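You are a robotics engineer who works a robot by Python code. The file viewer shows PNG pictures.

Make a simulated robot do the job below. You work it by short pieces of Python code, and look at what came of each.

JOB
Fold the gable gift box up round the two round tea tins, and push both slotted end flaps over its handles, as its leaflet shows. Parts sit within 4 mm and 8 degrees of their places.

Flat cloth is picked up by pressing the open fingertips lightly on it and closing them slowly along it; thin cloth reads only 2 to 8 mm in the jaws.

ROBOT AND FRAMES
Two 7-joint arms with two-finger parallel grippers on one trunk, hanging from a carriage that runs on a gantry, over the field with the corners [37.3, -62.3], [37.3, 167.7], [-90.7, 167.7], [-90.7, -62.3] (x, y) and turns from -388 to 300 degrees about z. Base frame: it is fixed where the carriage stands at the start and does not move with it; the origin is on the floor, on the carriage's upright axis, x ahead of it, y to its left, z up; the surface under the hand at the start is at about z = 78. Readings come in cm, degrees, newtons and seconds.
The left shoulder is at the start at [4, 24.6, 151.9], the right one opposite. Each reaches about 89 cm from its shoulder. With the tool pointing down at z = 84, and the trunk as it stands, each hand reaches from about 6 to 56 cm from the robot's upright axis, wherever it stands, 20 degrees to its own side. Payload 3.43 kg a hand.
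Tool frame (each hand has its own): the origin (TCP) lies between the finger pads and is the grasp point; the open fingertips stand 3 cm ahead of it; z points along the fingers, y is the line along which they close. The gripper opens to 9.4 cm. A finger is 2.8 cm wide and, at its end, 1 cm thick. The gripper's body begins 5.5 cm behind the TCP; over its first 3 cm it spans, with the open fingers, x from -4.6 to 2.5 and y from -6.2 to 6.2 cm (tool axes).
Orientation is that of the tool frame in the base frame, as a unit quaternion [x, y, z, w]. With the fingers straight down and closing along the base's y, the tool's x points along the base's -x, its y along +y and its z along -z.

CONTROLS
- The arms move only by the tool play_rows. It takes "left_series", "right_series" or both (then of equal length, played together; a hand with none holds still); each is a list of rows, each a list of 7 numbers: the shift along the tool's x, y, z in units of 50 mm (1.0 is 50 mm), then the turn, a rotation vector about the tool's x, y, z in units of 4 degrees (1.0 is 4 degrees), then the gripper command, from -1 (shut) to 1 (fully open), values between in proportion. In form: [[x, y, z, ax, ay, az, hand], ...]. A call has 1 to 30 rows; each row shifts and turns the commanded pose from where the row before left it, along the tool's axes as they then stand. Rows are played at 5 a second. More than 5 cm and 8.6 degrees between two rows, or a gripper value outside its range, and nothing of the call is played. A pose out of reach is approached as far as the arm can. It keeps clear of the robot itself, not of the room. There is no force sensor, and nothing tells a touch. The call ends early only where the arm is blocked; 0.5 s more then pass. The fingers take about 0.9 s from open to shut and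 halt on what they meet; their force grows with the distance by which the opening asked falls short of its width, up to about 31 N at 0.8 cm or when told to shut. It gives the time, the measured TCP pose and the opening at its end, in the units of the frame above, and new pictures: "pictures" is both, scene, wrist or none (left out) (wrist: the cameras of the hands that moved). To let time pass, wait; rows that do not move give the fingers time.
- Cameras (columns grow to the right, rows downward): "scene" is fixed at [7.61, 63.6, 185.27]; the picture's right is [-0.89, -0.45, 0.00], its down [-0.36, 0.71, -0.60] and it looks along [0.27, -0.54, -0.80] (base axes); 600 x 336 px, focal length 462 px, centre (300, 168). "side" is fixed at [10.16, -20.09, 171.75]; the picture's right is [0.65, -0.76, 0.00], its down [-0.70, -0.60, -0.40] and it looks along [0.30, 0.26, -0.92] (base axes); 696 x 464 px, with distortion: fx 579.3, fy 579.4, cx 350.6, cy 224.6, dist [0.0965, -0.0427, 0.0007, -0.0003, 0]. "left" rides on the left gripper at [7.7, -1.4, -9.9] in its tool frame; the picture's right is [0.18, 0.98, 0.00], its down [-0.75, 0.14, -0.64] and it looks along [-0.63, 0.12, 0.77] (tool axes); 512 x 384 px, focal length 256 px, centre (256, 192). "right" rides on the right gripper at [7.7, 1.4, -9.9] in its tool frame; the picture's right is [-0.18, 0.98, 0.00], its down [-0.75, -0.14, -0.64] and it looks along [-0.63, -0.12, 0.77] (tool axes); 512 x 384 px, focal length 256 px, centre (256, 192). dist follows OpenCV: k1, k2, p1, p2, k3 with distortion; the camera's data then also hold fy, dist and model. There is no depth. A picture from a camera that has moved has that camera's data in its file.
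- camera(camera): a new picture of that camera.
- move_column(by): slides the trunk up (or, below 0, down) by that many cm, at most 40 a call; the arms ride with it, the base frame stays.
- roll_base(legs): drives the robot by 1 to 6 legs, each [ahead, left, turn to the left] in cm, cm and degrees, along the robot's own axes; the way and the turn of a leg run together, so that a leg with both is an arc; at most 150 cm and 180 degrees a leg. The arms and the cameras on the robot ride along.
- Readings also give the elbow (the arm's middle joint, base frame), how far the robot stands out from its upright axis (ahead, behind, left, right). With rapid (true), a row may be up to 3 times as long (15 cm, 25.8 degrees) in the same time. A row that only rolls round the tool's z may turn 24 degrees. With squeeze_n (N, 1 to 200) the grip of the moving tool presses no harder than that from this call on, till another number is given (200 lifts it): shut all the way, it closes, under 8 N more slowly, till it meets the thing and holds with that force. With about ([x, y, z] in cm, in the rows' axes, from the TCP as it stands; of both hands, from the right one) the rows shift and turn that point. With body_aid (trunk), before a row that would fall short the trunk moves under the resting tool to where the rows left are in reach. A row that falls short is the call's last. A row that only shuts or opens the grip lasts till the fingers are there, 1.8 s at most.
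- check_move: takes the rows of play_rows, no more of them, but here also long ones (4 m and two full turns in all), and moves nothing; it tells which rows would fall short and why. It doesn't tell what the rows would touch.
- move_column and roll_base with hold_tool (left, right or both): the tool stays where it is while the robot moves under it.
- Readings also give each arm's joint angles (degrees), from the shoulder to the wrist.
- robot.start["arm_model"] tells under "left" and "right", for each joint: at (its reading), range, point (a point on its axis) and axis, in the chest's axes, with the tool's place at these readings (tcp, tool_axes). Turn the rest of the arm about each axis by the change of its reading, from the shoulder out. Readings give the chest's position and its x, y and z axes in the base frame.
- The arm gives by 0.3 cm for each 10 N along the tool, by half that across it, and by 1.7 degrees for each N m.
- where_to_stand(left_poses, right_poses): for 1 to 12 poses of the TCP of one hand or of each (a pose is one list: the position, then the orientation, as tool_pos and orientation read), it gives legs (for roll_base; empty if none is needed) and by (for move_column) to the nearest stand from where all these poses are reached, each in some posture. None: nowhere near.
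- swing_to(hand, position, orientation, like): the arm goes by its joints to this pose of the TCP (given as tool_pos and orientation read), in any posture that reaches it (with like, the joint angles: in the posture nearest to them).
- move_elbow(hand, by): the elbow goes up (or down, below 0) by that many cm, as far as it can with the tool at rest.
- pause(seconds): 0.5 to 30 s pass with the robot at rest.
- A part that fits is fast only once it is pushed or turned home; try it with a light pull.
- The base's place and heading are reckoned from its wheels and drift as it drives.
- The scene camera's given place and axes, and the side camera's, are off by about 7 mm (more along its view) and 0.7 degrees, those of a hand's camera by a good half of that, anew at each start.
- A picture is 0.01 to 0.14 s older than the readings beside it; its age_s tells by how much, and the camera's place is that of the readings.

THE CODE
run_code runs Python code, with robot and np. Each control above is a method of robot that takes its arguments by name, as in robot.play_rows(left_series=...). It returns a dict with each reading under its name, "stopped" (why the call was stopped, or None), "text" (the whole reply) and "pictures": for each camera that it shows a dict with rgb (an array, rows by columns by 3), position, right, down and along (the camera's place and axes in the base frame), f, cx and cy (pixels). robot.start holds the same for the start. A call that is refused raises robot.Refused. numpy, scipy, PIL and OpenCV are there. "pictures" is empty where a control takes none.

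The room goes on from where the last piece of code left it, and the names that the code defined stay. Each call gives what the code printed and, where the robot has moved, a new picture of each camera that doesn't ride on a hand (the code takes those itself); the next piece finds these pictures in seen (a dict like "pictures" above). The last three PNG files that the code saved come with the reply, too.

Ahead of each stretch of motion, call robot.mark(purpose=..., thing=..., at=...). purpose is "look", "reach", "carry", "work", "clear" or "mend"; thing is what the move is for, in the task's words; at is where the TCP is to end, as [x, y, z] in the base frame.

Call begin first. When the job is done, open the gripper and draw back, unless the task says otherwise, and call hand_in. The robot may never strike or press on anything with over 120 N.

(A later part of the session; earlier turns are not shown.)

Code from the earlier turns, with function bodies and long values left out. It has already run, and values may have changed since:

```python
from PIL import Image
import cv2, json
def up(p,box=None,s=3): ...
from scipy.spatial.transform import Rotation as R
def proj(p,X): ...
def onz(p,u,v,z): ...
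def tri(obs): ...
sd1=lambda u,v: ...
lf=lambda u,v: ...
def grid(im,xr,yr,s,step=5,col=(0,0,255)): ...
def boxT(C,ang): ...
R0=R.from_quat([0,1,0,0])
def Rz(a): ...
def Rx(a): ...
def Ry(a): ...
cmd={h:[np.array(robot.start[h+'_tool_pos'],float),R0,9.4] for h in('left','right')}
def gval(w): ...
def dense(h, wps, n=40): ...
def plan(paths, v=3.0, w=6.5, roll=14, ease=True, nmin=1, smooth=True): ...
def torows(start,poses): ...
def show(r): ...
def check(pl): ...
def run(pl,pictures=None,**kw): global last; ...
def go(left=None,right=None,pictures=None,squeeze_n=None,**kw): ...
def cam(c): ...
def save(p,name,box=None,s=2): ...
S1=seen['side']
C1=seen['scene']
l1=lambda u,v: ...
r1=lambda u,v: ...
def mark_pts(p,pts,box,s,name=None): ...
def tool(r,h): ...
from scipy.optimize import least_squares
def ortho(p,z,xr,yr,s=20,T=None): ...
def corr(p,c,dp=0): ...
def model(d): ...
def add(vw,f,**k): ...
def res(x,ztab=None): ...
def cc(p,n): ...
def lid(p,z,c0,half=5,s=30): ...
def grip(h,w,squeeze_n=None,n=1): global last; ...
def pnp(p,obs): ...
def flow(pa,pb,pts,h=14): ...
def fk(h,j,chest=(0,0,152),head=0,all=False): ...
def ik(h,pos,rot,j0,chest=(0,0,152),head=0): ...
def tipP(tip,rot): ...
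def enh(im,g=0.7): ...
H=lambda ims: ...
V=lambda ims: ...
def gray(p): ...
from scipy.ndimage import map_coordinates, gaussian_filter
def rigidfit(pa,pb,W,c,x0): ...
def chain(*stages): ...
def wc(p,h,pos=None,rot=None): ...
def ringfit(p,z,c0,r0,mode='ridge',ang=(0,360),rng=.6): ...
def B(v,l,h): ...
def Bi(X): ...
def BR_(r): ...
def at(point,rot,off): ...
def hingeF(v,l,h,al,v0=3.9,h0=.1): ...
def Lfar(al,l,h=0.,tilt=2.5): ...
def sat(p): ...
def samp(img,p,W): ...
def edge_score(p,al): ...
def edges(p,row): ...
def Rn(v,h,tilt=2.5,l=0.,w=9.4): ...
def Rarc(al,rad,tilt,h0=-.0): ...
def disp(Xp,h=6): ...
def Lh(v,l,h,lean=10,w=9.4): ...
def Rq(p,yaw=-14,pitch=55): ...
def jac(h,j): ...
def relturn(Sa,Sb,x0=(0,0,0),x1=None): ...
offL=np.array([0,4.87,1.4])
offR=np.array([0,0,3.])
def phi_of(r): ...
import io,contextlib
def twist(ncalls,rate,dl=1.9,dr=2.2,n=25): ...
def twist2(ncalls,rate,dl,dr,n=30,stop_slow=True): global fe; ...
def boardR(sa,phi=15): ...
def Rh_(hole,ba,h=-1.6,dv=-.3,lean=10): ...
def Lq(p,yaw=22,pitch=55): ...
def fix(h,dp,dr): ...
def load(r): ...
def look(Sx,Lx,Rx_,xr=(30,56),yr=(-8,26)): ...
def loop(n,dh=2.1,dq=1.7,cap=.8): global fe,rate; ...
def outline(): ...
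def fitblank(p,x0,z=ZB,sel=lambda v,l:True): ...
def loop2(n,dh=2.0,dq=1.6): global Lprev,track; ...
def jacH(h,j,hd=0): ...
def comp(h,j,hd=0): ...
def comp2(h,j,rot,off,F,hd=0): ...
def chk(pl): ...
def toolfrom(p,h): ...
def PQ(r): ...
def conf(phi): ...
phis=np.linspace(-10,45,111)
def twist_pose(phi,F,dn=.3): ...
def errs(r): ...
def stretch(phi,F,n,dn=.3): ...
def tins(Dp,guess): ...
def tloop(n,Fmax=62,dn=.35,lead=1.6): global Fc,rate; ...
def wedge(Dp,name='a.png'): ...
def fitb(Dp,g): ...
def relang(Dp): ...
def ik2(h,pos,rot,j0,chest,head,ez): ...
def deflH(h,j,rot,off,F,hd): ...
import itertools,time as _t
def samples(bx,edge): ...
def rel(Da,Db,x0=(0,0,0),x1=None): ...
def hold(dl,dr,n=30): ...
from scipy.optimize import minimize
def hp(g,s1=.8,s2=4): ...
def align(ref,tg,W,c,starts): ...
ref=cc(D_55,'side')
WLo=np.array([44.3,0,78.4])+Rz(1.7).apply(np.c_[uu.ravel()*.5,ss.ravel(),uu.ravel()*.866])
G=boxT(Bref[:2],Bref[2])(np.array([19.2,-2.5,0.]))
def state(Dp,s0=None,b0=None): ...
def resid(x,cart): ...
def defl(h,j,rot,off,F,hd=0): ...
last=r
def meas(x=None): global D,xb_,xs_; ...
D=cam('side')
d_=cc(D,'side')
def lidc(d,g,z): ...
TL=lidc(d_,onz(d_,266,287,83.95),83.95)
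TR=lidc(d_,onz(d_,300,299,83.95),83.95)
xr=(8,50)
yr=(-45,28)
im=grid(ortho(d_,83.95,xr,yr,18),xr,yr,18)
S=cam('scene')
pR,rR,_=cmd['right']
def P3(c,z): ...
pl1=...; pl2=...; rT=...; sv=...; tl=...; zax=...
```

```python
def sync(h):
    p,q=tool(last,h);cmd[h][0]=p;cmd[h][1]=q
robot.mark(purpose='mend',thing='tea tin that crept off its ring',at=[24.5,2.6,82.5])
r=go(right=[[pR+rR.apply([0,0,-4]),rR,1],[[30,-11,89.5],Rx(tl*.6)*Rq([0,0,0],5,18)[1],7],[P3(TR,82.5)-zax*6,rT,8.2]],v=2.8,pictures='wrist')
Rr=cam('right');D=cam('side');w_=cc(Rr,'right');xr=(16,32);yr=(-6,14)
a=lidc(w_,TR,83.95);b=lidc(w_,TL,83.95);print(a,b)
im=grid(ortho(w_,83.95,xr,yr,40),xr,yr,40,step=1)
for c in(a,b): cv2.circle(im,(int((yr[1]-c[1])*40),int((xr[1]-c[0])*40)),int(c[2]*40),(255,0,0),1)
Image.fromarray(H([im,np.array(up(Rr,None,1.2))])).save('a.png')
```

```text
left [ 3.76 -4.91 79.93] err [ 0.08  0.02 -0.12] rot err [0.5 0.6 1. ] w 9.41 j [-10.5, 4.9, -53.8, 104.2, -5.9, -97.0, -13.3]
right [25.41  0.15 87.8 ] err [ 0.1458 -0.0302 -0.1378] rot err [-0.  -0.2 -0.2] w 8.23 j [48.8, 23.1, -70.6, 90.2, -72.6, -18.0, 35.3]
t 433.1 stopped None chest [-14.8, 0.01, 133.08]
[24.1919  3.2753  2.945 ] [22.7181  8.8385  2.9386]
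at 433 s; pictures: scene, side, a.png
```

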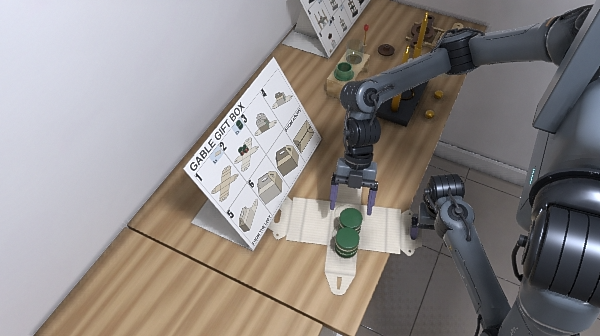

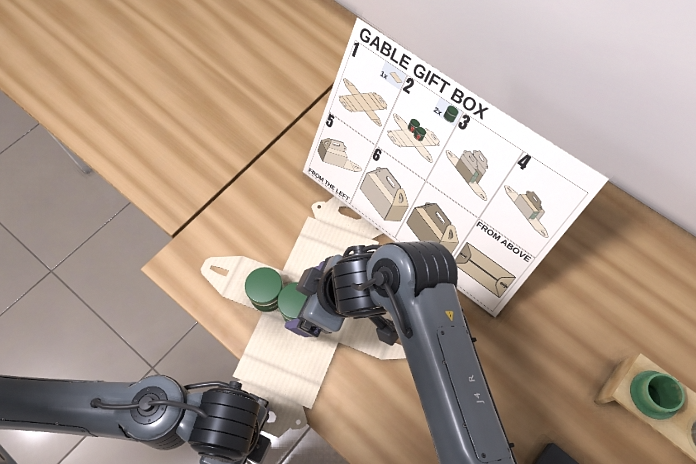

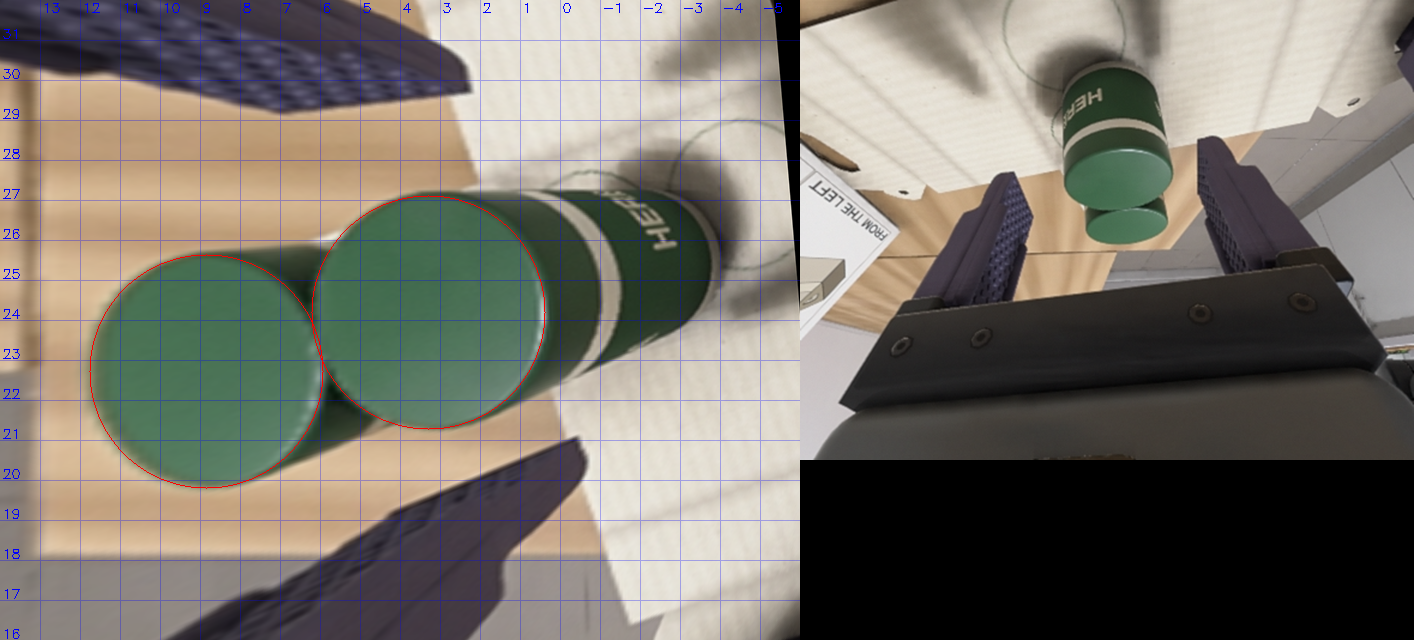

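```python
TR=a[:2];TL=b[:2];lv=Rz(17).apply([0,1,0]);rP=Rx(tl)*Rz(90)*R0;zP_=rP.apply([0,0,1])
g1=P3(TR,82.55)-.35*lv+[-.12,0,.1]
go(right=[[g1,rT,8.2]],v=2.2);r=grip('right',0,15)
if 5.5<r['right_gripper_width']<6.1:
    e1=np.array([20,-24.8,g1[2]-.15])
    go(right=[[g1+[0,-1.5,2.5],rT,0],[e1+[.5,3,2.8],rP,0],[e1+[0,0,.8],rP,0],[e1,rP,0]],v=2.6)
    grip('right',8.2)
    r=go(right=[[e1-zP_*6,rP,8.2],[[22,-8,89],rT,8.2],[P3(TL,82.5)-zax*6,rT,8.2]],v=3)
    Rr=cam('right');w_=cc(Rr,'right');b=lidc(w_,TL,83.95);print(b)
    im=grid(ortho(w_,83.95,xr,yr,40),xr,yr,40,step=1);cv2.circle(im,(int((yr[1]-b[1])*40),int((xr[1]-b[0])*40)),int(b[2]*40),(255,0,0),1)
    Image.fromarray(H([im,np.array(up(Rr,None,1.2))])).save('a.png')
```

```text
left [ 3.76 -4.94 79.93] err [ 0.08 -0.01 -0.12] rot err [0.4 0.6 1. ] w 9.41 j [-10.5, 4.9, -53.8, 104.2, -5.9, -97.0, -13.3]
right [24.12  2.98 82.46] err [-0.0542  0.0394 -0.19  ] rot err [-0.  -0.2 -0.2] w 8.23 j [45.3, 18.4, -74.1, 82.5, -65.6, -20.5, 29.5]
t 434.9 stopped None chest [-14.8, -0.01, 133.08]
left [ 3.77 -4.94 79.93] err [ 0.09 -0.01 -0.12] rot err [0.4 0.6 1. ] w 9.41 j [-10.5, 4.9, -53.8, 104.2, -5.9, -97.0, -13.3]
right [24.26  2.86 82.41] err [ 0.0858 -0.0806 -0.24  ] rot err [-0.  -0.2 -0.2] w 5.97 j [45.2, 18.5, -74.1, 82.5, -65.4, -20.6, 29.4]
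t 436.6 stopped None chest [-14.8, -0.01, 133.08]
left [ 3.76 -4.93 79.93] err [ 0.08  0.   -0.12] rot err [0.4 0.5 1. ] w 9.41 j [-10.5, 4.9, -53.8, 104.0, -5.9, -96.8, -13.3]
right [ 20.01 -24.83  82.23] err [ 0.01 -0.03 -0.27] rot err [ 0.  -0.1 -0.2] w 5.96 j [29.9, 61.0, -64.3, 104.3, -53.3, -9.4, 25.5]
t 439.8 stopped None chest [-14.8, 0.02, 133.2]
left [ 3.77 -4.94 79.93] err [ 0.09 -0.01 -0.12] rot err [0.4 0.6 1. ] w 9.41 j [-10.5, 4.9, -53.8, 104.0, -5.9, -96.8, -13.3]
right [ 20.03 -24.84  82.24] err [ 0.03 -0.04 -0.26] rot err [-0.2 -0.1 -0.3] w 8.25 j [29.9, 61.0, -64.3, 104.3, -53.3, -9.5, 25.5]
t 440.8 stopped None chest [-14.8, 0.01, 133.2]
left [ 3.77 -4.92 79.92] err [ 0.09  0.01 -0.13] rot err [0.4 0.5 1. ] w 9.41 j [-10.5, 4.9, -53.8, 104.2, -5.9, -96.9, -13.3]
right [23.71  6.41 87.79] err [ 0.2505 -0.0036 -0.1478] rot err [ 0.1 -0.  -0.3] w 8.25 j [51.4, 15.4, -76.4, 87.3, -69.3, -19.2, 40.7]
t 444.2 stopped None chest [-14.95, 0.01, 133.17]
[22.6082  9.0281  2.977 ]
at 444 s; pictures: scene, side, a.png
```

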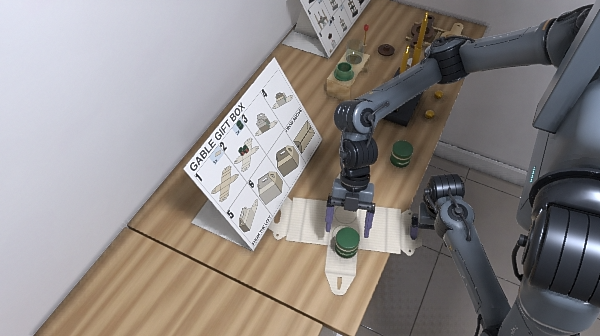

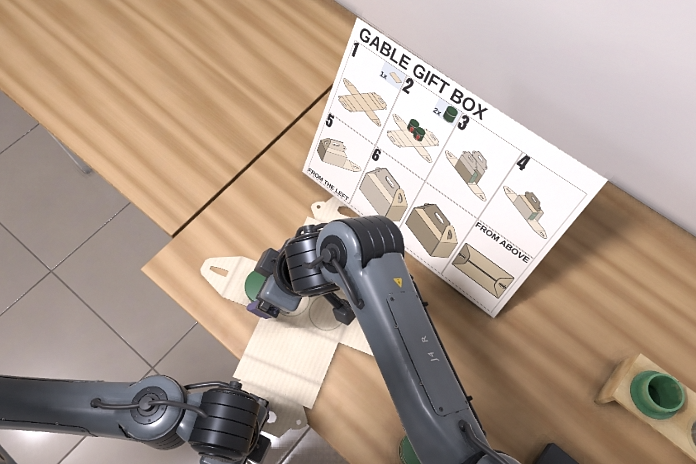

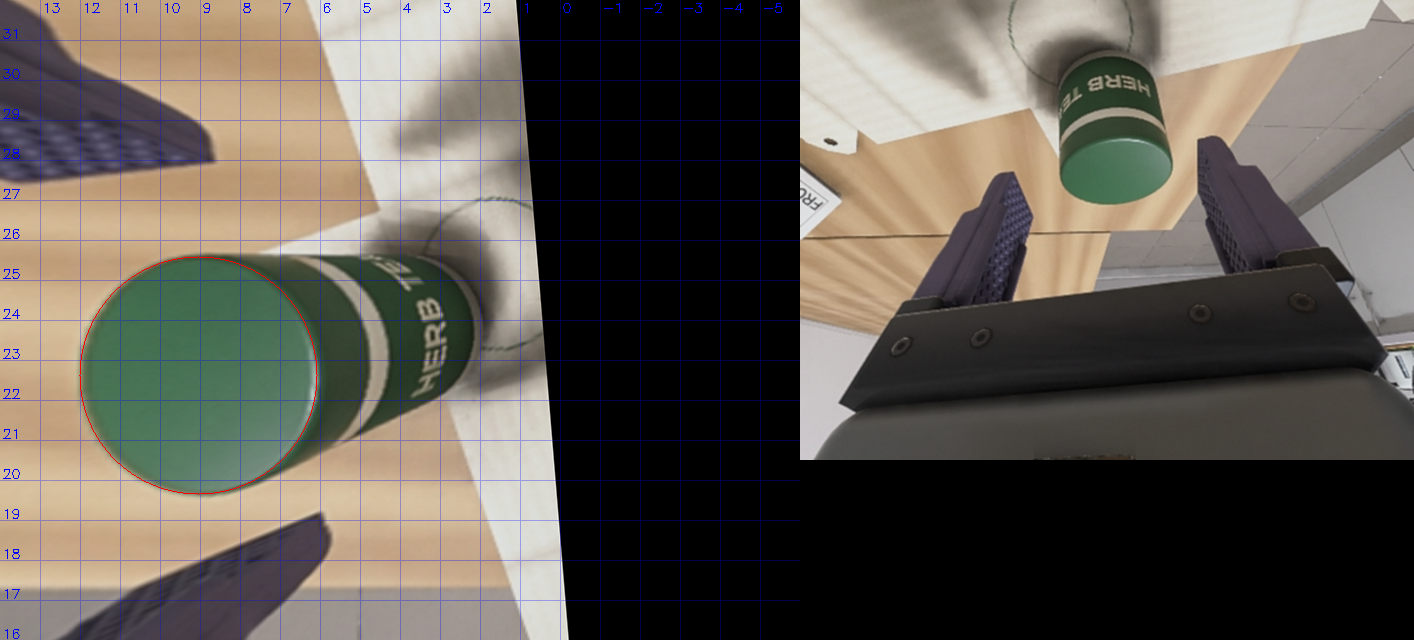

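```python
fix('right',np.array([.12,0,-.2]),[0,-.1,-.25])
TL=b[:2];g1=P3(TL,82.55)-.4*lv
go(right=[[g1,rT,8.2]],v=2.2);r=grip('right',0,15)
if 5.5<r['right_gripper_width']<6.1:
    e2=np.array([20,-16.8,g1[2]-.15])
    go(right=[[g1+[0,-1.5,2.5],rT,0],[e2+[.5,3,2.8],rP,0],[e2+[0,0,.8],rP,0],[e2,rP,0]],v=2.6)
    grip('right',8.2)
    r=go(right=[[e2-zP_*5.5+[0,1,.5],rP,8.2],[[30,-17,89],Rx(10)*Rq([0,0,0],-12,28)[1],3],[[37.5,-17.5,85],Rq([0,0,0],-26,55)[1],0]],v=3)
    xs_=np.array([-.5,.5,-1.5]);xb_=np.array([-.5,.5,.5]);meas();print(xs_,xb_,r['right_elbow'])
    Rr=cam('right');L=cam('left');Image.fromarray(H([np.array(up(L,None,1.4)),np.array(up(Rr,None,1.4))])).save('b.png')
```

```text
left [ 3.77 -4.94 79.93] err [ 0.09 -0.01 -0.12] rot err [0.4 0.5 1. ] w 9.41 j [-10.5, 4.9, -53.8, 104.2, -5.9, -96.9, -13.3]
right [22.68  8.58 82.52] err [-0.0452 -0.0656 -0.03  ] rot err [0.1 0.1 0.1] w 8.25 j [48.0, 11.0, -79.9, 78.5, -62.6, -20.2, 33.8]
t 445.6 stopped None chest [-14.95, -0.0, 133.17]
left [ 3.77 -4.94 79.93] err [ 0.09 -0.01 -0.12] rot err [0.4 0.5 1. ] w 9.41 j [-10.5, 4.9, -53.8, 104.2, -5.9, -96.9, -13.3]
right [22.82  8.64 82.47] err [ 0.0948 -0.0056 -0.08  ] rot err [0.1 0.1 0.1] w 5.91 j [48.1, 10.9, -79.9, 78.4, -62.6, -20.3, 33.8]
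t 447.4 stopped None chest [-14.94, -0.0, 133.17]
left [ 3.75 -4.93 79.93] err [ 0.07  0.   -0.12] rot err [0.4 0.6 1. ] w 9.41 j [-10.5, 4.9, -53.8, 104.0, -5.9, -96.7, -13.3]
right [ 20.01 -16.78  82.56] err [0.01 0.02 0.16] rot err [-0.2  0.1 -0.2] w 5.93 j [35.9, 52.5, -71.6, 106.3, -53.4, -16.7, 34.3]
t 450.5 stopped None chest [-14.85, 0.05, 133.26]
left [ 3.76 -4.94 79.92] err [ 0.08 -0.01 -0.13] rot err [0.4 0.6 1. ] w 9.41 j [-10.5, 4.9, -53.8, 104.0, -5.9, -96.7, -13.3]
right [ 20.01 -16.75  82.51] err [0.01 0.05 0.11] rot err [-0.2  0.1 -0.2] w 8.22 j [35.9, 52.4, -71.7, 106.3, -53.3, -16.8, 34.3]
t 451.2 stopped None chest [-14.85, 0.05, 133.26]
left [ 3.75 -4.93 79.92] err [ 0.07  0.   -0.13] rot err [0.4 0.6 1. ] w 9.41 j [-10.5, 4.9, -53.8, 104.1, -5.9, -96.9, -13.3]
right [ 37.51 -17.51  85.08] err [ 0.01 -0.01  0.08] rot err [-0.1  0.2  0.2] w 1.19 j [57.7, 30.3, -106.1, 92.9, -18.4, -82.1, 47.7]
t 454.7 stopped None chest [-14.87, 0.05, 133.09]
   depth 0.377 lat 0.136 rel 19.98 (np.float64(0.96), np.float64(0.94))
[-0.7805  0.4385 -1.6308] [-0.4034  0.5748  1.0509] [14.48, -39.16, 116.14]
at 455 s; pictures: scene, side, b.png
```

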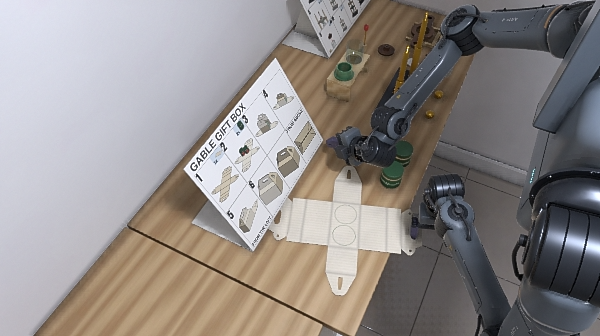

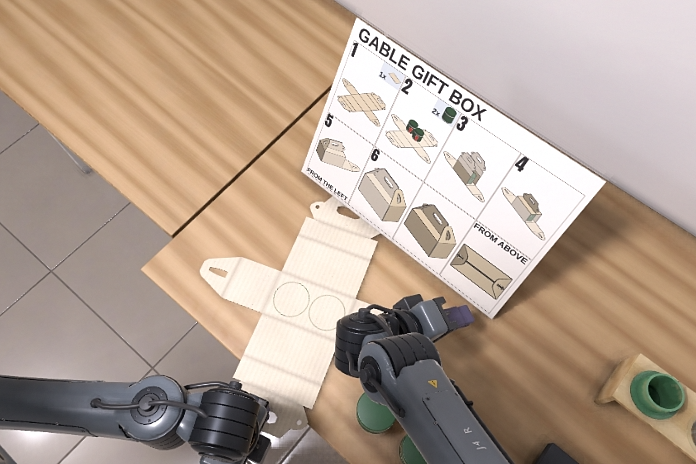

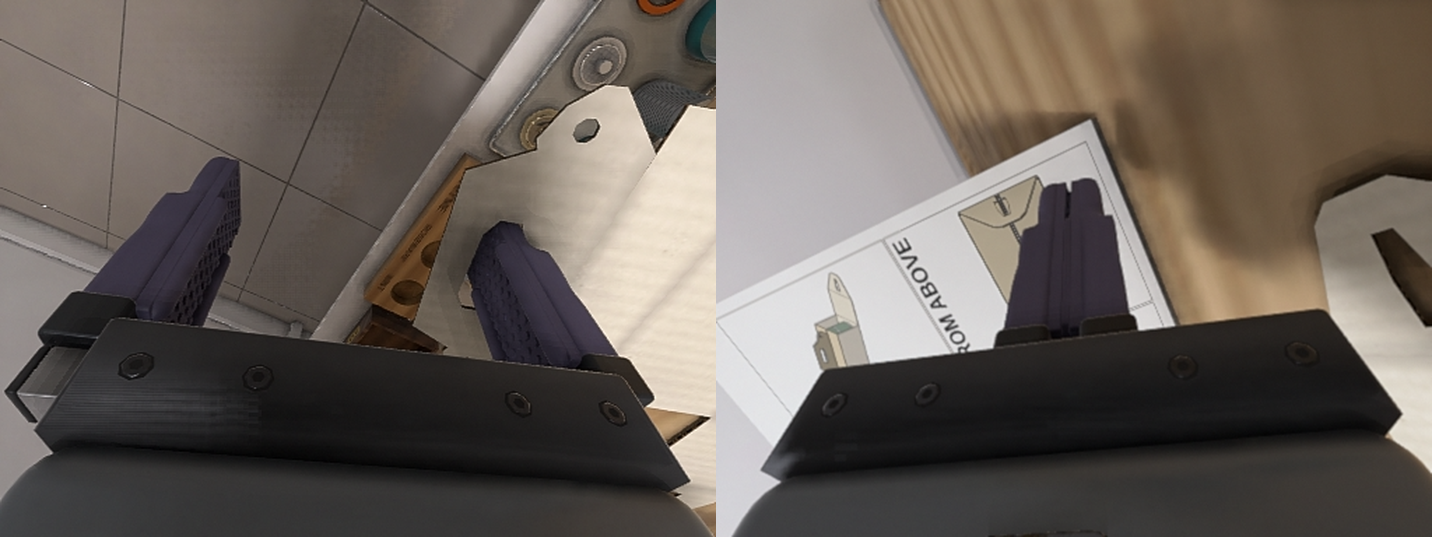

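```python
def standT(xs):
    # origin: the stand's front edge at (44.3,0) in the reference picture; returns origin, heading
    return G+[xs[0],xs[1],0]+Rz(xs[2]).apply(np.array([44.3,0,0])-G),1.7+xs[2]
def onboard(along,z,off=0.):
    o,an=standT(xs_);return o*[1,1,0]+Rz(an).apply([(z-78.4)*.577+off,along,0])+[0,0,z]
def instand(X):
    o,an=standT(xs_);d=Rz(-an).apply((X-o)*[1,1,0]);return np.array([d[0]-(X[2]-78.4)*.577,d[1],X[2]])
print(standT(xs_),'earlier contact',)
fix('left',np.array([.08,0,-.1]),[.4,.5,1.0])
q1=Rq(onboard(-19.8,80.7,-1.3),-26,55);q2=Rq(onboard(-19.8,80.7,-.6),-26,55)
robot.mark(purpose='mend',thing='far handle wedged under the leaflet stand',at=[float(x) for x in q2[0]])
r=go(right=[q1,q2],v=1.5)
P0,Q0=PQ(last);K0=np.array([43.7,6.3,0]);zP,zQ=P0[2]-.05,80.6;rotH0=cmd['left'][1];rotQ0=cmd['right'][1];P0=P0*[1,1,0];Q0=Q0*[1,1,0]
lens=np.array([np.linalg.norm(conf(f)[2]-conf(f)[0]) for f in phis])
r=stretch(2.,45,12,.35);meas()
for F in(55,60):
    if not r['stopped']: r=stretch(phi_of(r)+.3,F,12,.35);meas();print(instand(PQ(r)[1]).round(2))
Rr=cam('right');L=cam('left');Image.fromarray(H([np.array(up(L,None,1.4)),np.array(up(Rr,None,1.4))])).save('b.png')
```

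```text
(array([43.3571,  0.4641,  0.    ]), np.float64(0.06918819087439343)) earlier contact
left [ 3.66 -4.86 80.04] err [-0.1   0.07  0.09] rot err [-0. -0. -0.] w 9.41 j [-10.5, 4.9, -53.8, 104.1, -5.9, -96.8, -13.3]
right [ 41.92 -18.21  82.53] err [0.0206 0.0477 0.1093] rot err [-0.1 -0.1  0.1] w 0.03 j [58.9, 25.9, -108.4, 81.0, -16.2, -73.9, 47.1]
t 456.9 stopped None chest [-14.86, 0.04, 133.09]
t 459.6 phi 1.0 eL [ 1.03 -0.65  0.51] 1.32 eR [-1.51  0.84  0.13] 1.73 P [ 8.2 -2.8 78.4] Q [ 44.3 -19.2  80.6]
   depth 0.345 lat 0.169 rel 19.71 (np.float64(0.98), np.float64(0.98))
t 462.3 phi 1.3 eL [ 1.18 -0.55  0.49] 1.39 eR [-1.51  1.07  0.21] 1.86 P [ 8.1 -2.9 78.3] Q [ 44.4 -19.1  80.7]
   depth 0.261 lat 0.163 rel 19.10 (np.float64(0.98), np.float64(0.98))
[ -0.68 -19.84  80.66]
t 465.3 phi 2.3 eL [ 1.2  -0.38  0.56] 1.38 eR [-1.62  1.02  0.27] 1.93 P [ 8.  -2.5 78.4] Q [ 44.5 -19.3  80.7]
   depth 0.165 lat 0.173 rel 18.33 (np.float64(0.98), np.float64(0.98))
[ -0.75 -19.93  80.73]
at 466 s; pictures: scene, side, b.png
```

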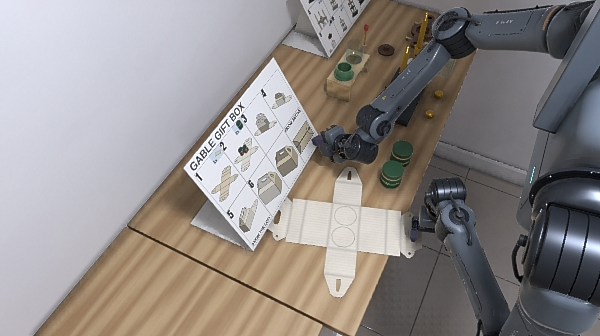

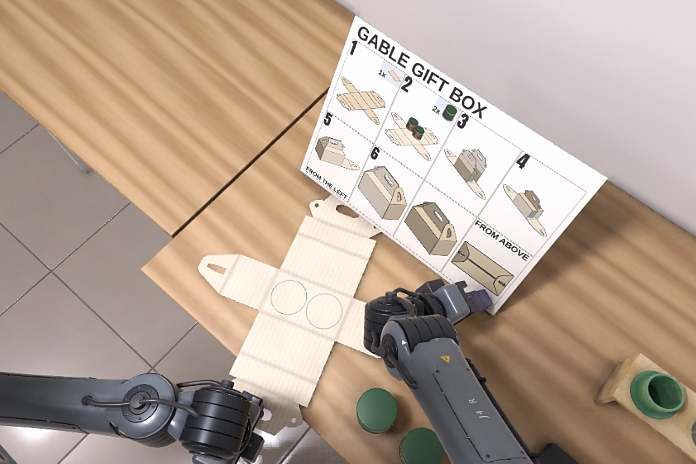

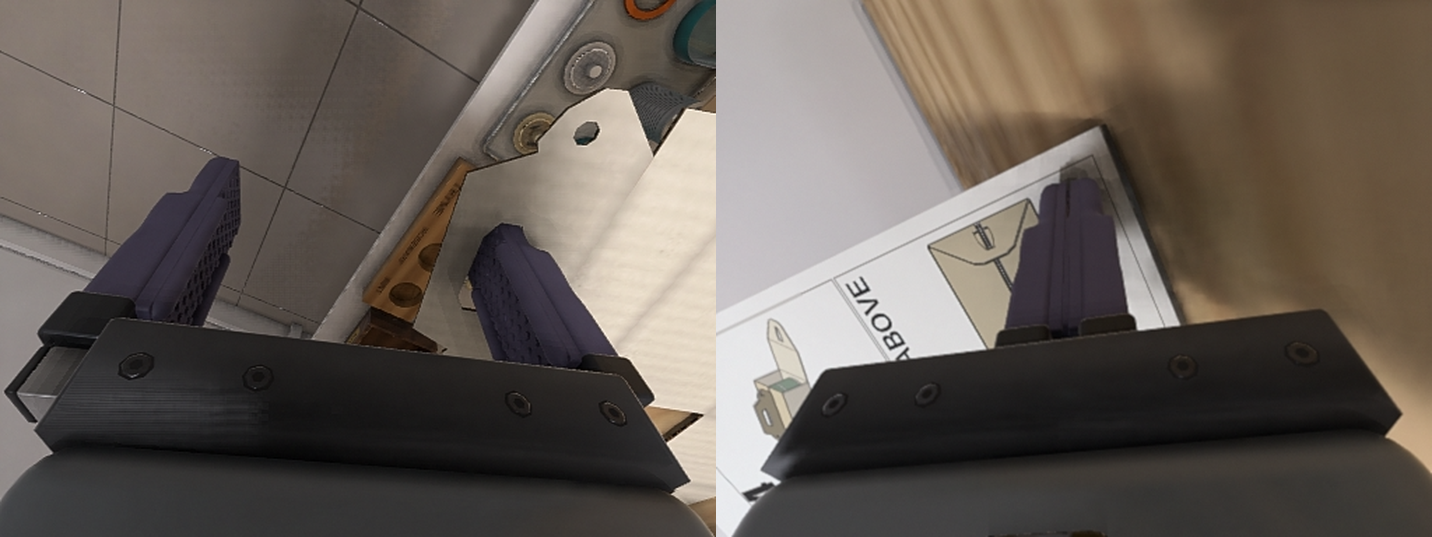

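```python
Pa,Qa=PQ(last);Pa=np.array([8.1,Pa[1],0]);Qa=np.array([Qa[0]+.4,Qa[1],0]);baH=xb_[2];rotHa=Rz(-.68*2.3)*rotH0;zP=77.9;zQ=80.6;AS=.45
def conf2(s): return Pa+[0,(1-AS)*s,0],Qa-[0,AS*s,0]
def s_of(r):
    a,b=PQ(r);d=np.linalg.norm((b-a)[:2]);dx=Qa[0]-Pa[0];return np.sqrt(max(d*d-dx*dx,0))-(Pa[1]-Qa[1])
def pull(s,F,n=4,dn=.35):
    Pp,Q=conf2(s);u=(Q-Pp)/np.linalg.norm(Q-Pp);rh=Rz(xb_[2]-baH)*rotHa
    dl=defl('left',last['left_joint angles'],rh,offL,F*u);dr=defl('right',last['right_joint angles'],rotQ0,offR,-F*u+[0,0,dn*F])
    a=[at(Pp+[0,0,zP],rh,offL)-dl[0],R.from_rotvec(-np.radians(dl[2]))*rh,9.4];b=[at(Q+[0,0,zQ],rotQ0,offR)-dr[0],R.from_rotvec(-np.radians(dr[2]))*rotQ0,0]
    pl=plan({'left':[a],'right':[b]},v=.15,nmin=n,ease=False)
    with contextlib.redirect_stdout(io.StringIO()) as o: r=run(pl)
    if r['stopped']:
        print(r['stopped']);sync('left');sync('right')
    return r
LOG=[]
def status():
    global D,xs_,xb_
    D=cam('side');xs_,xb_,o=state(D,xs_,xb_);e=errs(last);a,b=PQ(last);qs=instand(b)
    print('t %.0f depth %.2f lat %.3f rel %.1f | eL %.2f eR %.2f | P %s Qs %s stand %.1f fit %.2f %.2f'%(last['time'],*o[:3],np.linalg.norm(e[0]),np.linalg.norm(e[1]),a.round(1),qs.round(2),1.7+xs_[2],o[3],o[4]))
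    LOG.append((last['time'],*o[:3]));return o,e,qs
def creep(n,F,dn=.35,T=25):
    global last
    for i in range(n):
        r=pull(s_of(last),F,dn=dn)
        if r['stopped']: break
        last=robot.pause(seconds=T)
        if last['stopped']: print(last['stopped']);break
        o,e,qs=status()
        if max(map(np.linalg.norm,e))<.7 or qs[1]<-22.2 or qs[2]>82.8: break
t0=_t.time();creep(1,62,T=6);creep(2,64);print(_t.time()-t0)
Rr=cam('right');L=cam('left');Image.fromarray(H([np.array(up(L,None,1.4)),np.array(up(Rr,None,1.4))])).save('b.png')
```

```text
t 475 depth 0.08 lat 0.185 rel 17.3 | eL 1.51 eR 1.51 | P [ 8.  -2.8 78. ] Qs [ -0.56 -20.02  80.72] stand 2.1 fit 0.98 0.98
t 502 depth 0.07 lat 0.344 rel 17.3 | eL 1.59 eR 1.83 | P [ 8.  -1.9 78.1] Qs [ -0.66 -20.55  80.83] stand 1.5 fit 0.98 0.99
t 529 depth 0.06 lat 0.494 rel 17.3 | eL 1.77 eR 1.75 | P [ 8.2 -1.5 78.2] Qs [ -0.58 -21.24  80.9 ] stand 1.2 fit 0.98 0.98
76.12631845474243
at 529 s; pictures: scene, side, b.png
```

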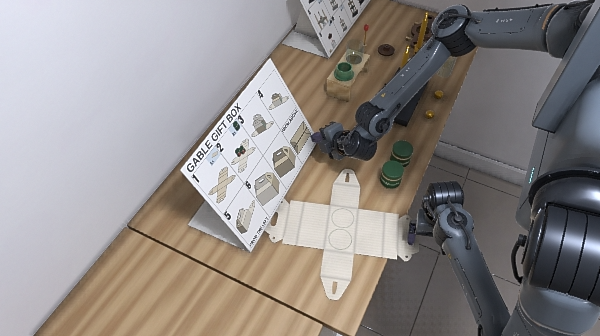

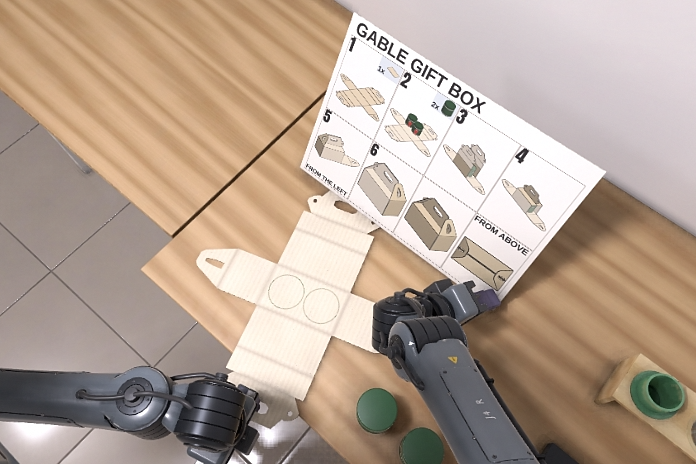

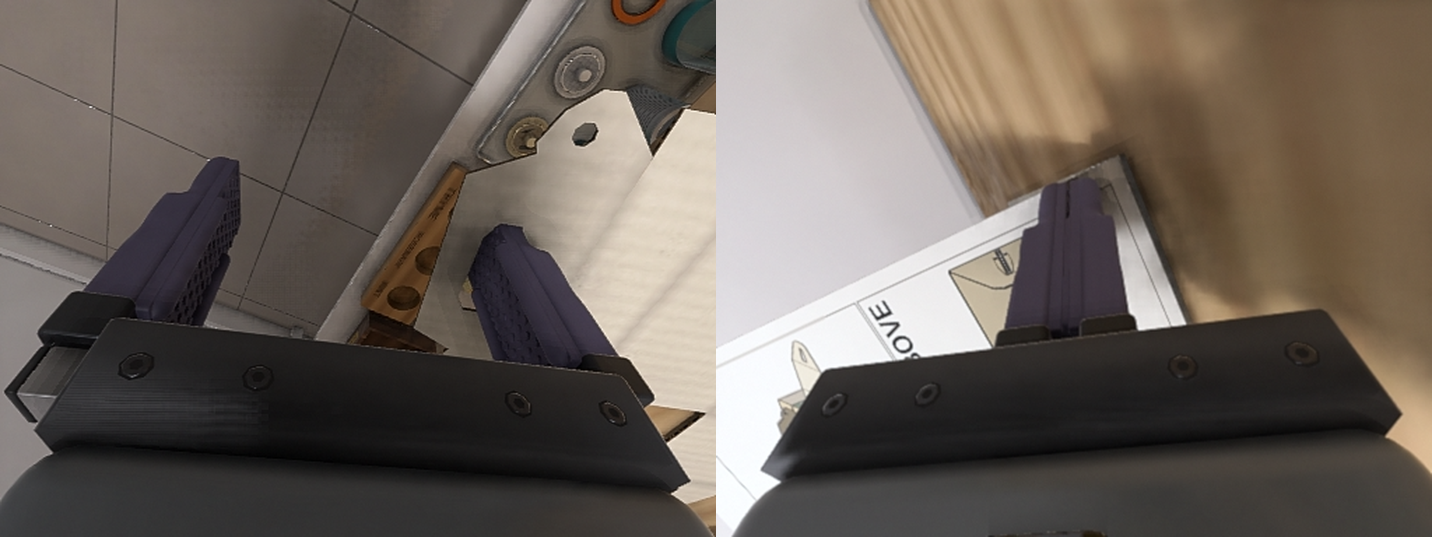

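```python
def reseat(along=-19.3,F=62,dn=.4):
    global rotQ0,Pa,Qa,last
    s0=s_of(last);a0,b0=PQ(last)
    r=pull(s0-1.0,0,n=4)                       # load off
    an=1.7+xs_[2];rotQ0=Rq([0,0,0],an,60)[1]
    mid=Rq(onboard((along+instand(b0)[1])/2,zQ+.3,-1.5),(an+np.degrees(np.arctan2(*cmd['right'][1].apply([0,0,1])[1::-1])))/2,58)
    with contextlib.redirect_stdout(io.StringIO()): r=go(right=[mid,Rq(onboard(along,zQ,-.35),an,60)],v=1.5)
    a,b=PQ(r);Pa=np.array([8.1,a[1],0]);Qa=np.array([b[0]+.3,b[1],0])
    r=pull(s_of(r)+.6,F*.75,dn=dn)
    if not r['stopped']: r=pull(s_of(r),F,dn=dn)
    return r
def pull(s,F,n=3,dn=.35):
    Pp,Q=conf2(s);u=(Q-Pp)/np.linalg.norm(Q-Pp);rh=Rz(xb_[2]-baH)*rotHa
    dl=defl('left',last['left_joint angles'],rh,offL,F*u);dr=defl('right',last['right_joint angles'],rotQ0,offR,-F*u+[0,0,dn*F])
    a=[at(Pp+[0,0,zP],rh,offL)-dl[0],R.from_rotvec(-np.radians(dl[2]))*rh,9.4];b=[at(Q+[0,0,zQ],rotQ0,offR)-dr[0],R.from_rotvec(-np.radians(dr[2]))*rotQ0,0]
    pl=plan({'left':[a],'right':[b]},v=.3,nmin=n,ease=False)
    with contextlib.redirect_stdout(io.StringIO()) as o: r=run(pl)
    if r['stopped']:
        print(r['stopped']);sync('left');sync('right')
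    return r
zQ=80.8
chk(plan({'right':[Rq(onboard(-19.3,zQ,-.35),1.2,60)]}))
r=reseat(F=58);status()
if not r['stopped']: creep(2,60,dn=.4,T=20)
Rr=cam('right');L=cam('left');Image.fromarray(H([np.array(up(L,None,1.4)),np.array(up(Rr,None,1.4))])).save('b.png');print(errs(last))
```

```text
6 every row is in reach
t 535 depth 0.07 lat 0.523 rel 17.5 | eL 1.50 eR 1.90 | P [ 8.1 -1.4 78. ] Qs [ -0.06 -19.8   81.03] stand 1.6 fit 0.98 0.99
t 556 depth 0.07 lat 0.602 rel 17.3 | eL 1.69 eR 1.80 | P [ 8.2 -1.3 78.1] Qs [ -0.03 -20.04  80.97] stand 2.0 fit 0.97 0.98
t 578 depth -0.04 lat 0.721 rel 17.5 | eL 1.69 eR 1.64 | P [ 8.2 -1.  78.1] Qs [ -0.11 -20.57  81.08] stand 1.6 fit 0.98 0.99
[array([ 1.4889, -0.5891,  0.5309]), array([-1.3491,  0.8036,  0.4689])]
at 579 s; pictures: scene, side, b.png
```

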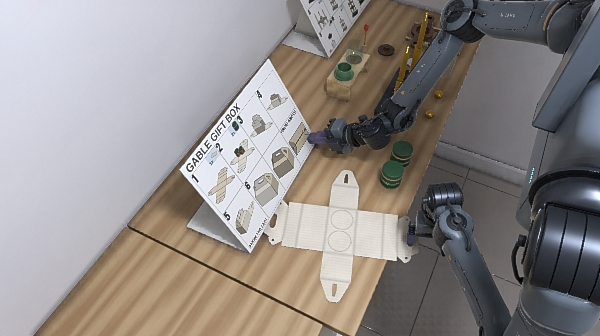

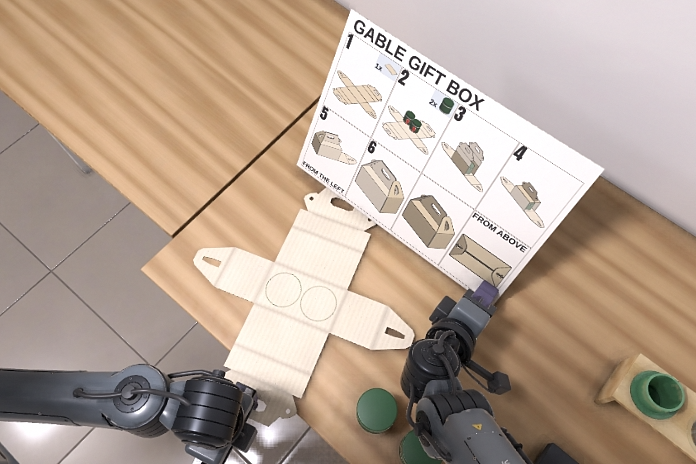

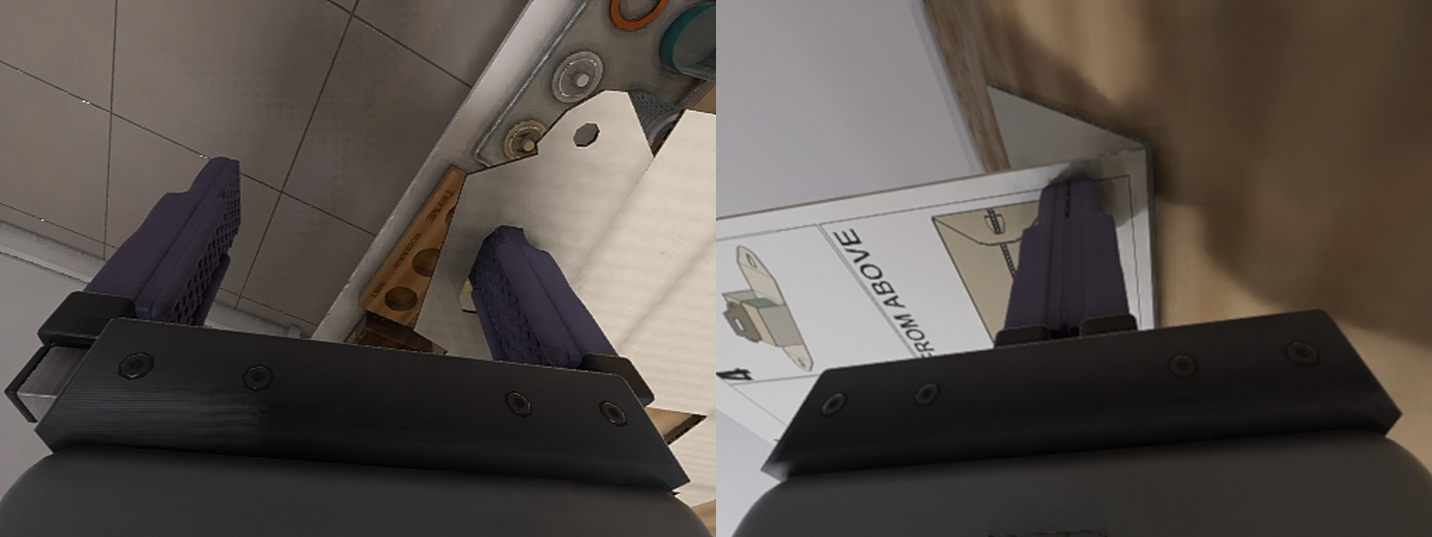

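```python
status();wedge(D);print(last['right_elbow'],np.array(fk('right',last['right_joint angles'],last['chest position'],0,True)[2]).round(0))
S=cam('scene');save(S,'s.png',(300,0,520,200),5)
s_=cc(S,'scene');print(tri([(cc(C1,'scene'),408,47),(cc(S1,'side'),690,460)]) if 0 else '')
for uv in((408,46),(426,13)):
    for z in(95,100,105): print(uv,onz(s_,*uv,z).round(1))
```

```text
t 578 depth -0.05 lat 0.730 rel 17.5 | eL 1.69 eR 1.64 | P [ 8.2 -1.  78.1] Qs [ -0.12 -20.59  81.08] stand 1.6 fit 0.98 0.98
[15.43, -40.26, 118.58] [[-11. -17. 133.]
 [-11. -25. 133.]
 [ -3. -30. 129.]
 [ 16. -40. 118.]
 [ 24. -25.  96.]
 [ 27. -19.  92.]
 [ 32. -19.  89.]]

(408, 46) [ 30.7 -55.4  95. ]
(408, 46) [ 29.5 -48.8 100. ]
(408, 46) [ 28.2 -42.3 105. ]
(426, 13) [ 31.  -74.5  95. ]
(426, 13) [ 29.7 -66.9 100. ]
(426, 13) [ 28.4 -59.3 105. ]
at 583 s; pictures: a.png, s.png
```

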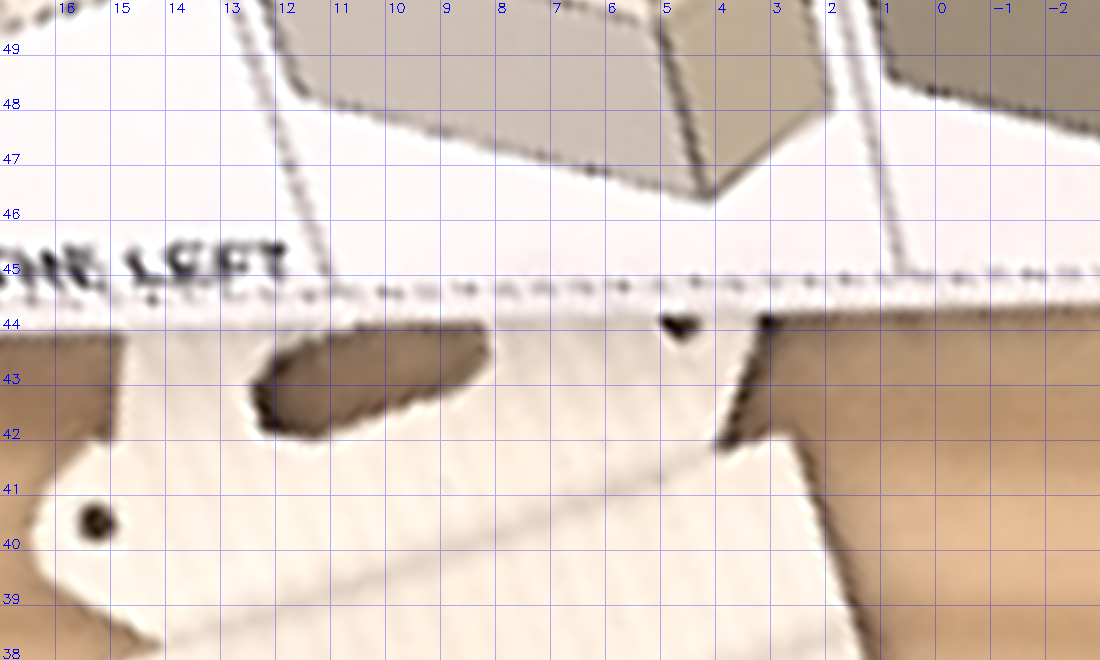

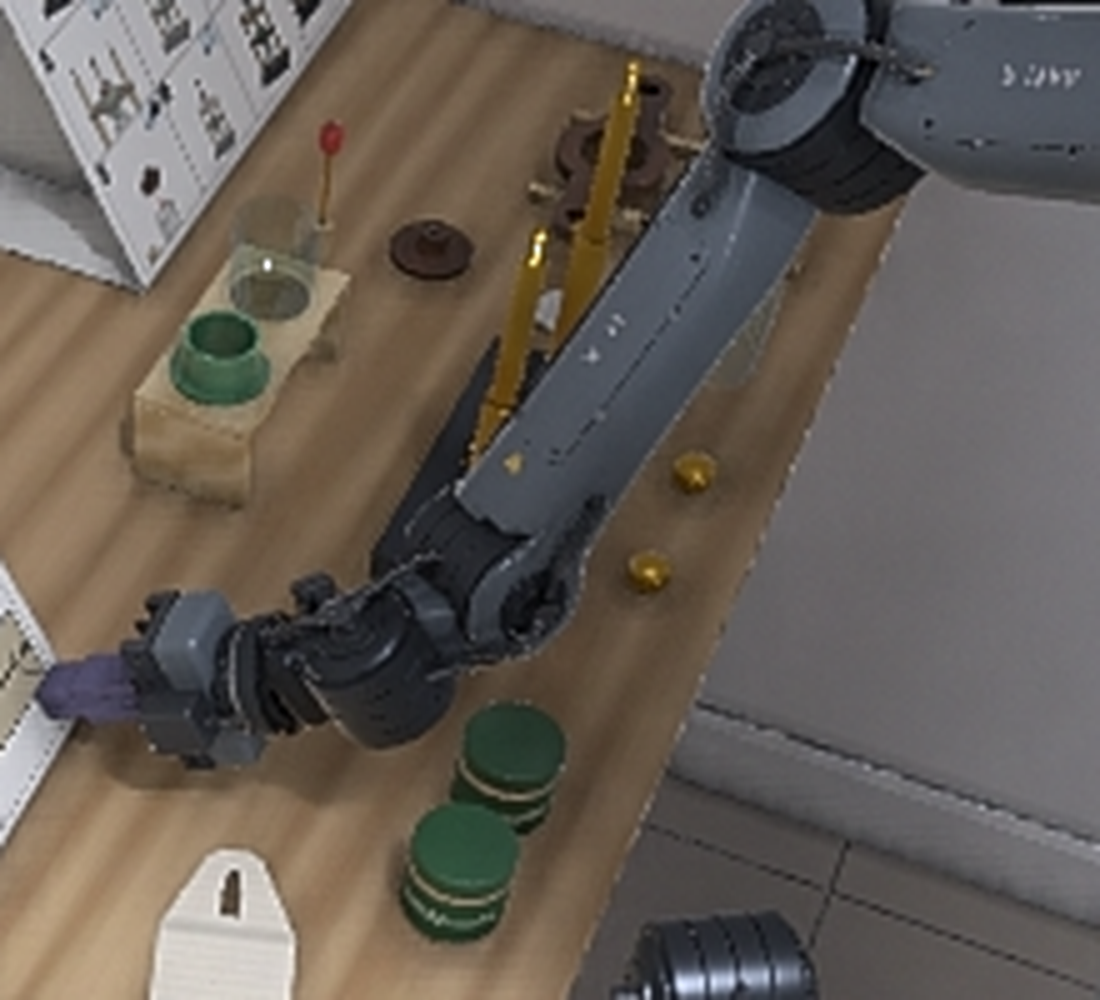

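```python
AS=.9;YS0=standT(xs_)[0][1];print(YS0)
def anchor(shift=True):
    global Pa,Qa
    a,b=PQ(last);a=a*[1,1,0];b=b*[1,1,0];o,an=standT(xs_)
    if shift:
        a=b+Rz(np.clip(1.-an,-1.5,1.5)).apply(a-b);dy=np.clip(YS0-1.-.6*LOG[-1][2]-o[1],-1.5,1.5)
        d=np.array([8.1-a[0],dy,0]);a=a+d;b=b+d
    Pa,Qa=a,b
def reseat(along,F,dn):
    global rotQ0
    a0,b0=PQ(last);anchor(False);r=pull(-1.3,0,n=3)
    an=1.7+xs_[2];rotQ0=Rq([0,0,0],an,60)[1]
    with contextlib.redirect_stdout(io.StringIO()): r=go(right=[Rq(onboard((along+instand(b0)[1])/2,zQ+.1,-1.0),an,60),Rq(onboard(along,zQ,-.2),an,60)],v=1.5,ease=False)
    anchor();r=pull(.8,F*.6,dn=dn)
    if not r['stopped']: r=pull(s_of(r)+.2,F,dn=dn)
    return r
Fn=62
def auto(budget,dn=.4,T=20,along=-18.7,eT=1.72):
    global last,Fn
    tend=last['time']+budget;qs=instand(PQ(last)[1])
    while last['time']<tend-T:
        if qs[1]<-21.5 or qs[2]>82.3: print('reseat');r=reseat(along,Fn,dn)
        else: r=pull(s_of(last),Fn,dn=dn)
        if r['stopped']: return
        e0=np.linalg.norm(errs(r)[0])
        last=robot.pause(seconds=T)
        if last['stopped']: print(last['stopped']);return
        o,e,qs=status();Fn=float(np.clip(Fn+np.clip((eT-e0)*10,-3,1.5),50,66))
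        if max(map(np.linalg.norm,e))<.8 or min(o[3:])<.6: print('load gone or fit poor');return
def pics():
    global Rr,L
    Rr=cam('right');L=cam('left');Image.fromarray(H([np.array(up(L,None,1.)),np.array(up(Rr,None,1.))])).save('b.png')
anchor(False);t0=_t.time();auto(135);print(Fn,_t.time()-t0);pics()
```

```text
1.6896807828270903
t 607 depth -0.12 lat 0.882 rel 17.6 | eL 1.82 eR 1.92 | P [ 8.4 -1.  78.2] Qs [ -0.18 -20.58  81.2 ] stand 1.7 fit 0.94 0.97
t 629 depth -0.17 lat 1.052 rel 17.6 | eL 1.73 eR 1.88 | P [ 8.3 -0.9 78.2] Qs [ -0.17 -20.62  81.26] stand 1.9 fit 0.89 0.95
t 650 depth -0.18 lat 1.291 rel 17.4 | eL 1.85 eR 1.51 | P [ 8.3 -1.  78.4] Qs [ -0.19 -21.85  81.13] stand 2.3 fit 0.84 0.93
reseat
t 680 depth -4.43 lat 4.222 rel 25.1 | eL 0.16 eR 0.12 | P [ 6.6 -0.1 77.6] Qs [  1.67 -25.8   80.6 ] stand -2.2 fit 0.05 0.95
load gone or fit poor
62.19173312663371 224.97104859352112
at 681 s; pictures: scene, side, b.png
```

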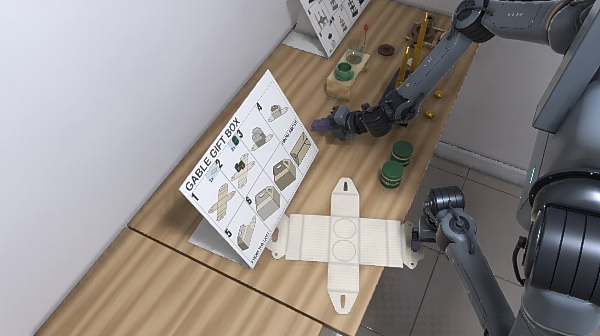

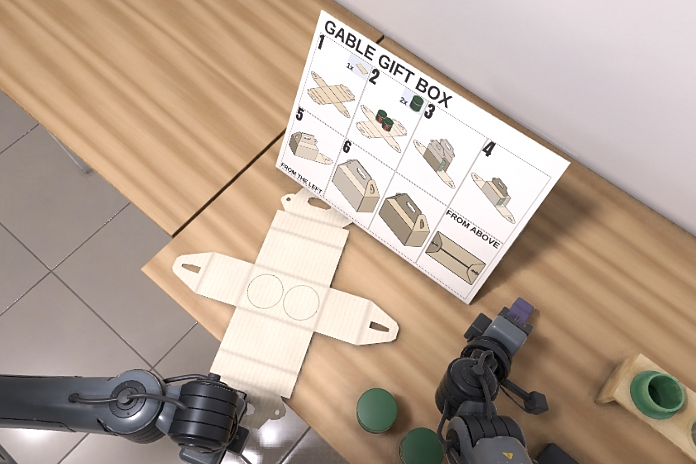

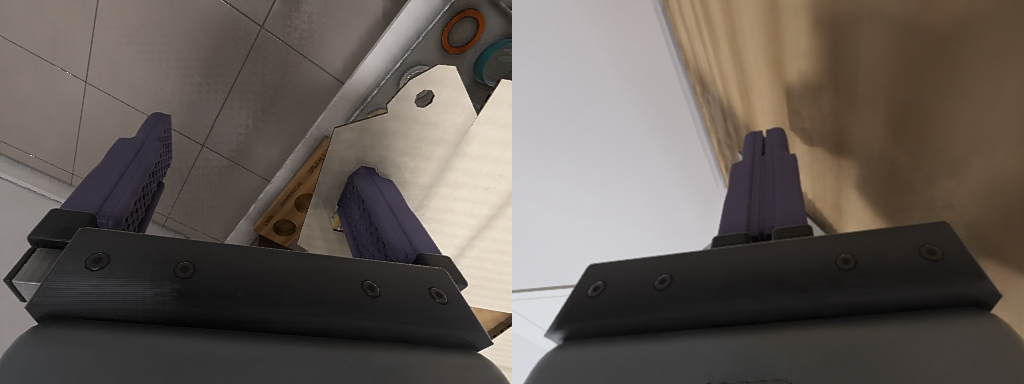

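```python
D=cam('side');tg=cc(D,'side')
st_=[(a,b,c) for a in np.arange(-5,1,.7) for b in np.arange(2,9,.7) for c in(-7,-5,-3,-1)]
xs_,es=align(ref,tg,WLo[::2],G,st_);xs_,xb_,o=state(D,xs_,None);print(xs_,xb_,o,standT(xs_))
def pose6(tg,x0):
    ss,uu=np.meshgrid(np.arange(-16,17,.4),np.arange(1,27,.4));W=np.array([44.3,0,78.4])+Rz(1.7).apply(np.c_[uu.ravel()*.5,ss.ravel(),uu.ravel()*.866])
    ga,gb=hp(gray(ref)),hp(gray(tg));uv=proj(ref,W)-.5;A=map_coordinates(ga,[uv[:,1],uv[:,0]],order=1);c=G+[0,0,78.4]
    def f(x):
        uv=proj(tg,(Rz(x[2])*Ry(x[3])*Rx(x[4])).apply(W-c)+c+[x[0],x[1],x[5]])-.5;b=map_coordinates(gb,[uv[:,1],uv[:,0]],order=1);return -(A@b)/np.sqrt((A@A)*(b@b))
    x=np.r_[x0,0,0,0];s=minimize(f,x,method='Nelder-Mead',options=dict(initial_simplex=x+np.r_[np.zeros((1,6)),np.eye(6)*.3],xatol=.005,fatol=1e-5,maxfev=1500));return s.x.round(2),round(-s.fun,3)
print(pose6(tg,xs_))
xr=(34,48);yr=(2,28);Image.fromarray(grid(ortho(tg,78.3,xr,yr,48),xr,yr,48,step=1)).save('a.png')
S=cam('scene');save(S,'s.png',(165,60,345,290),5);print(last['right_elbow'])
```

```text
[-2.5369  4.8363  0.6627] [-2.3386  5.8813  4.0296] (np.float64(0.241), np.float64(1.036), np.float64(20.67), np.float64(0.96), np.float64(0.95)) (array([41.8293,  4.8273,  0.    ]), np.float64(2.362719569547999))
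(array([-2.44,  4.83,  0.34,  0.11, -0.9 , -0.27]), np.float64(0.968))
[13.08, -43.07, 117.84]
at 687 s; pictures: a.png, s.png
```

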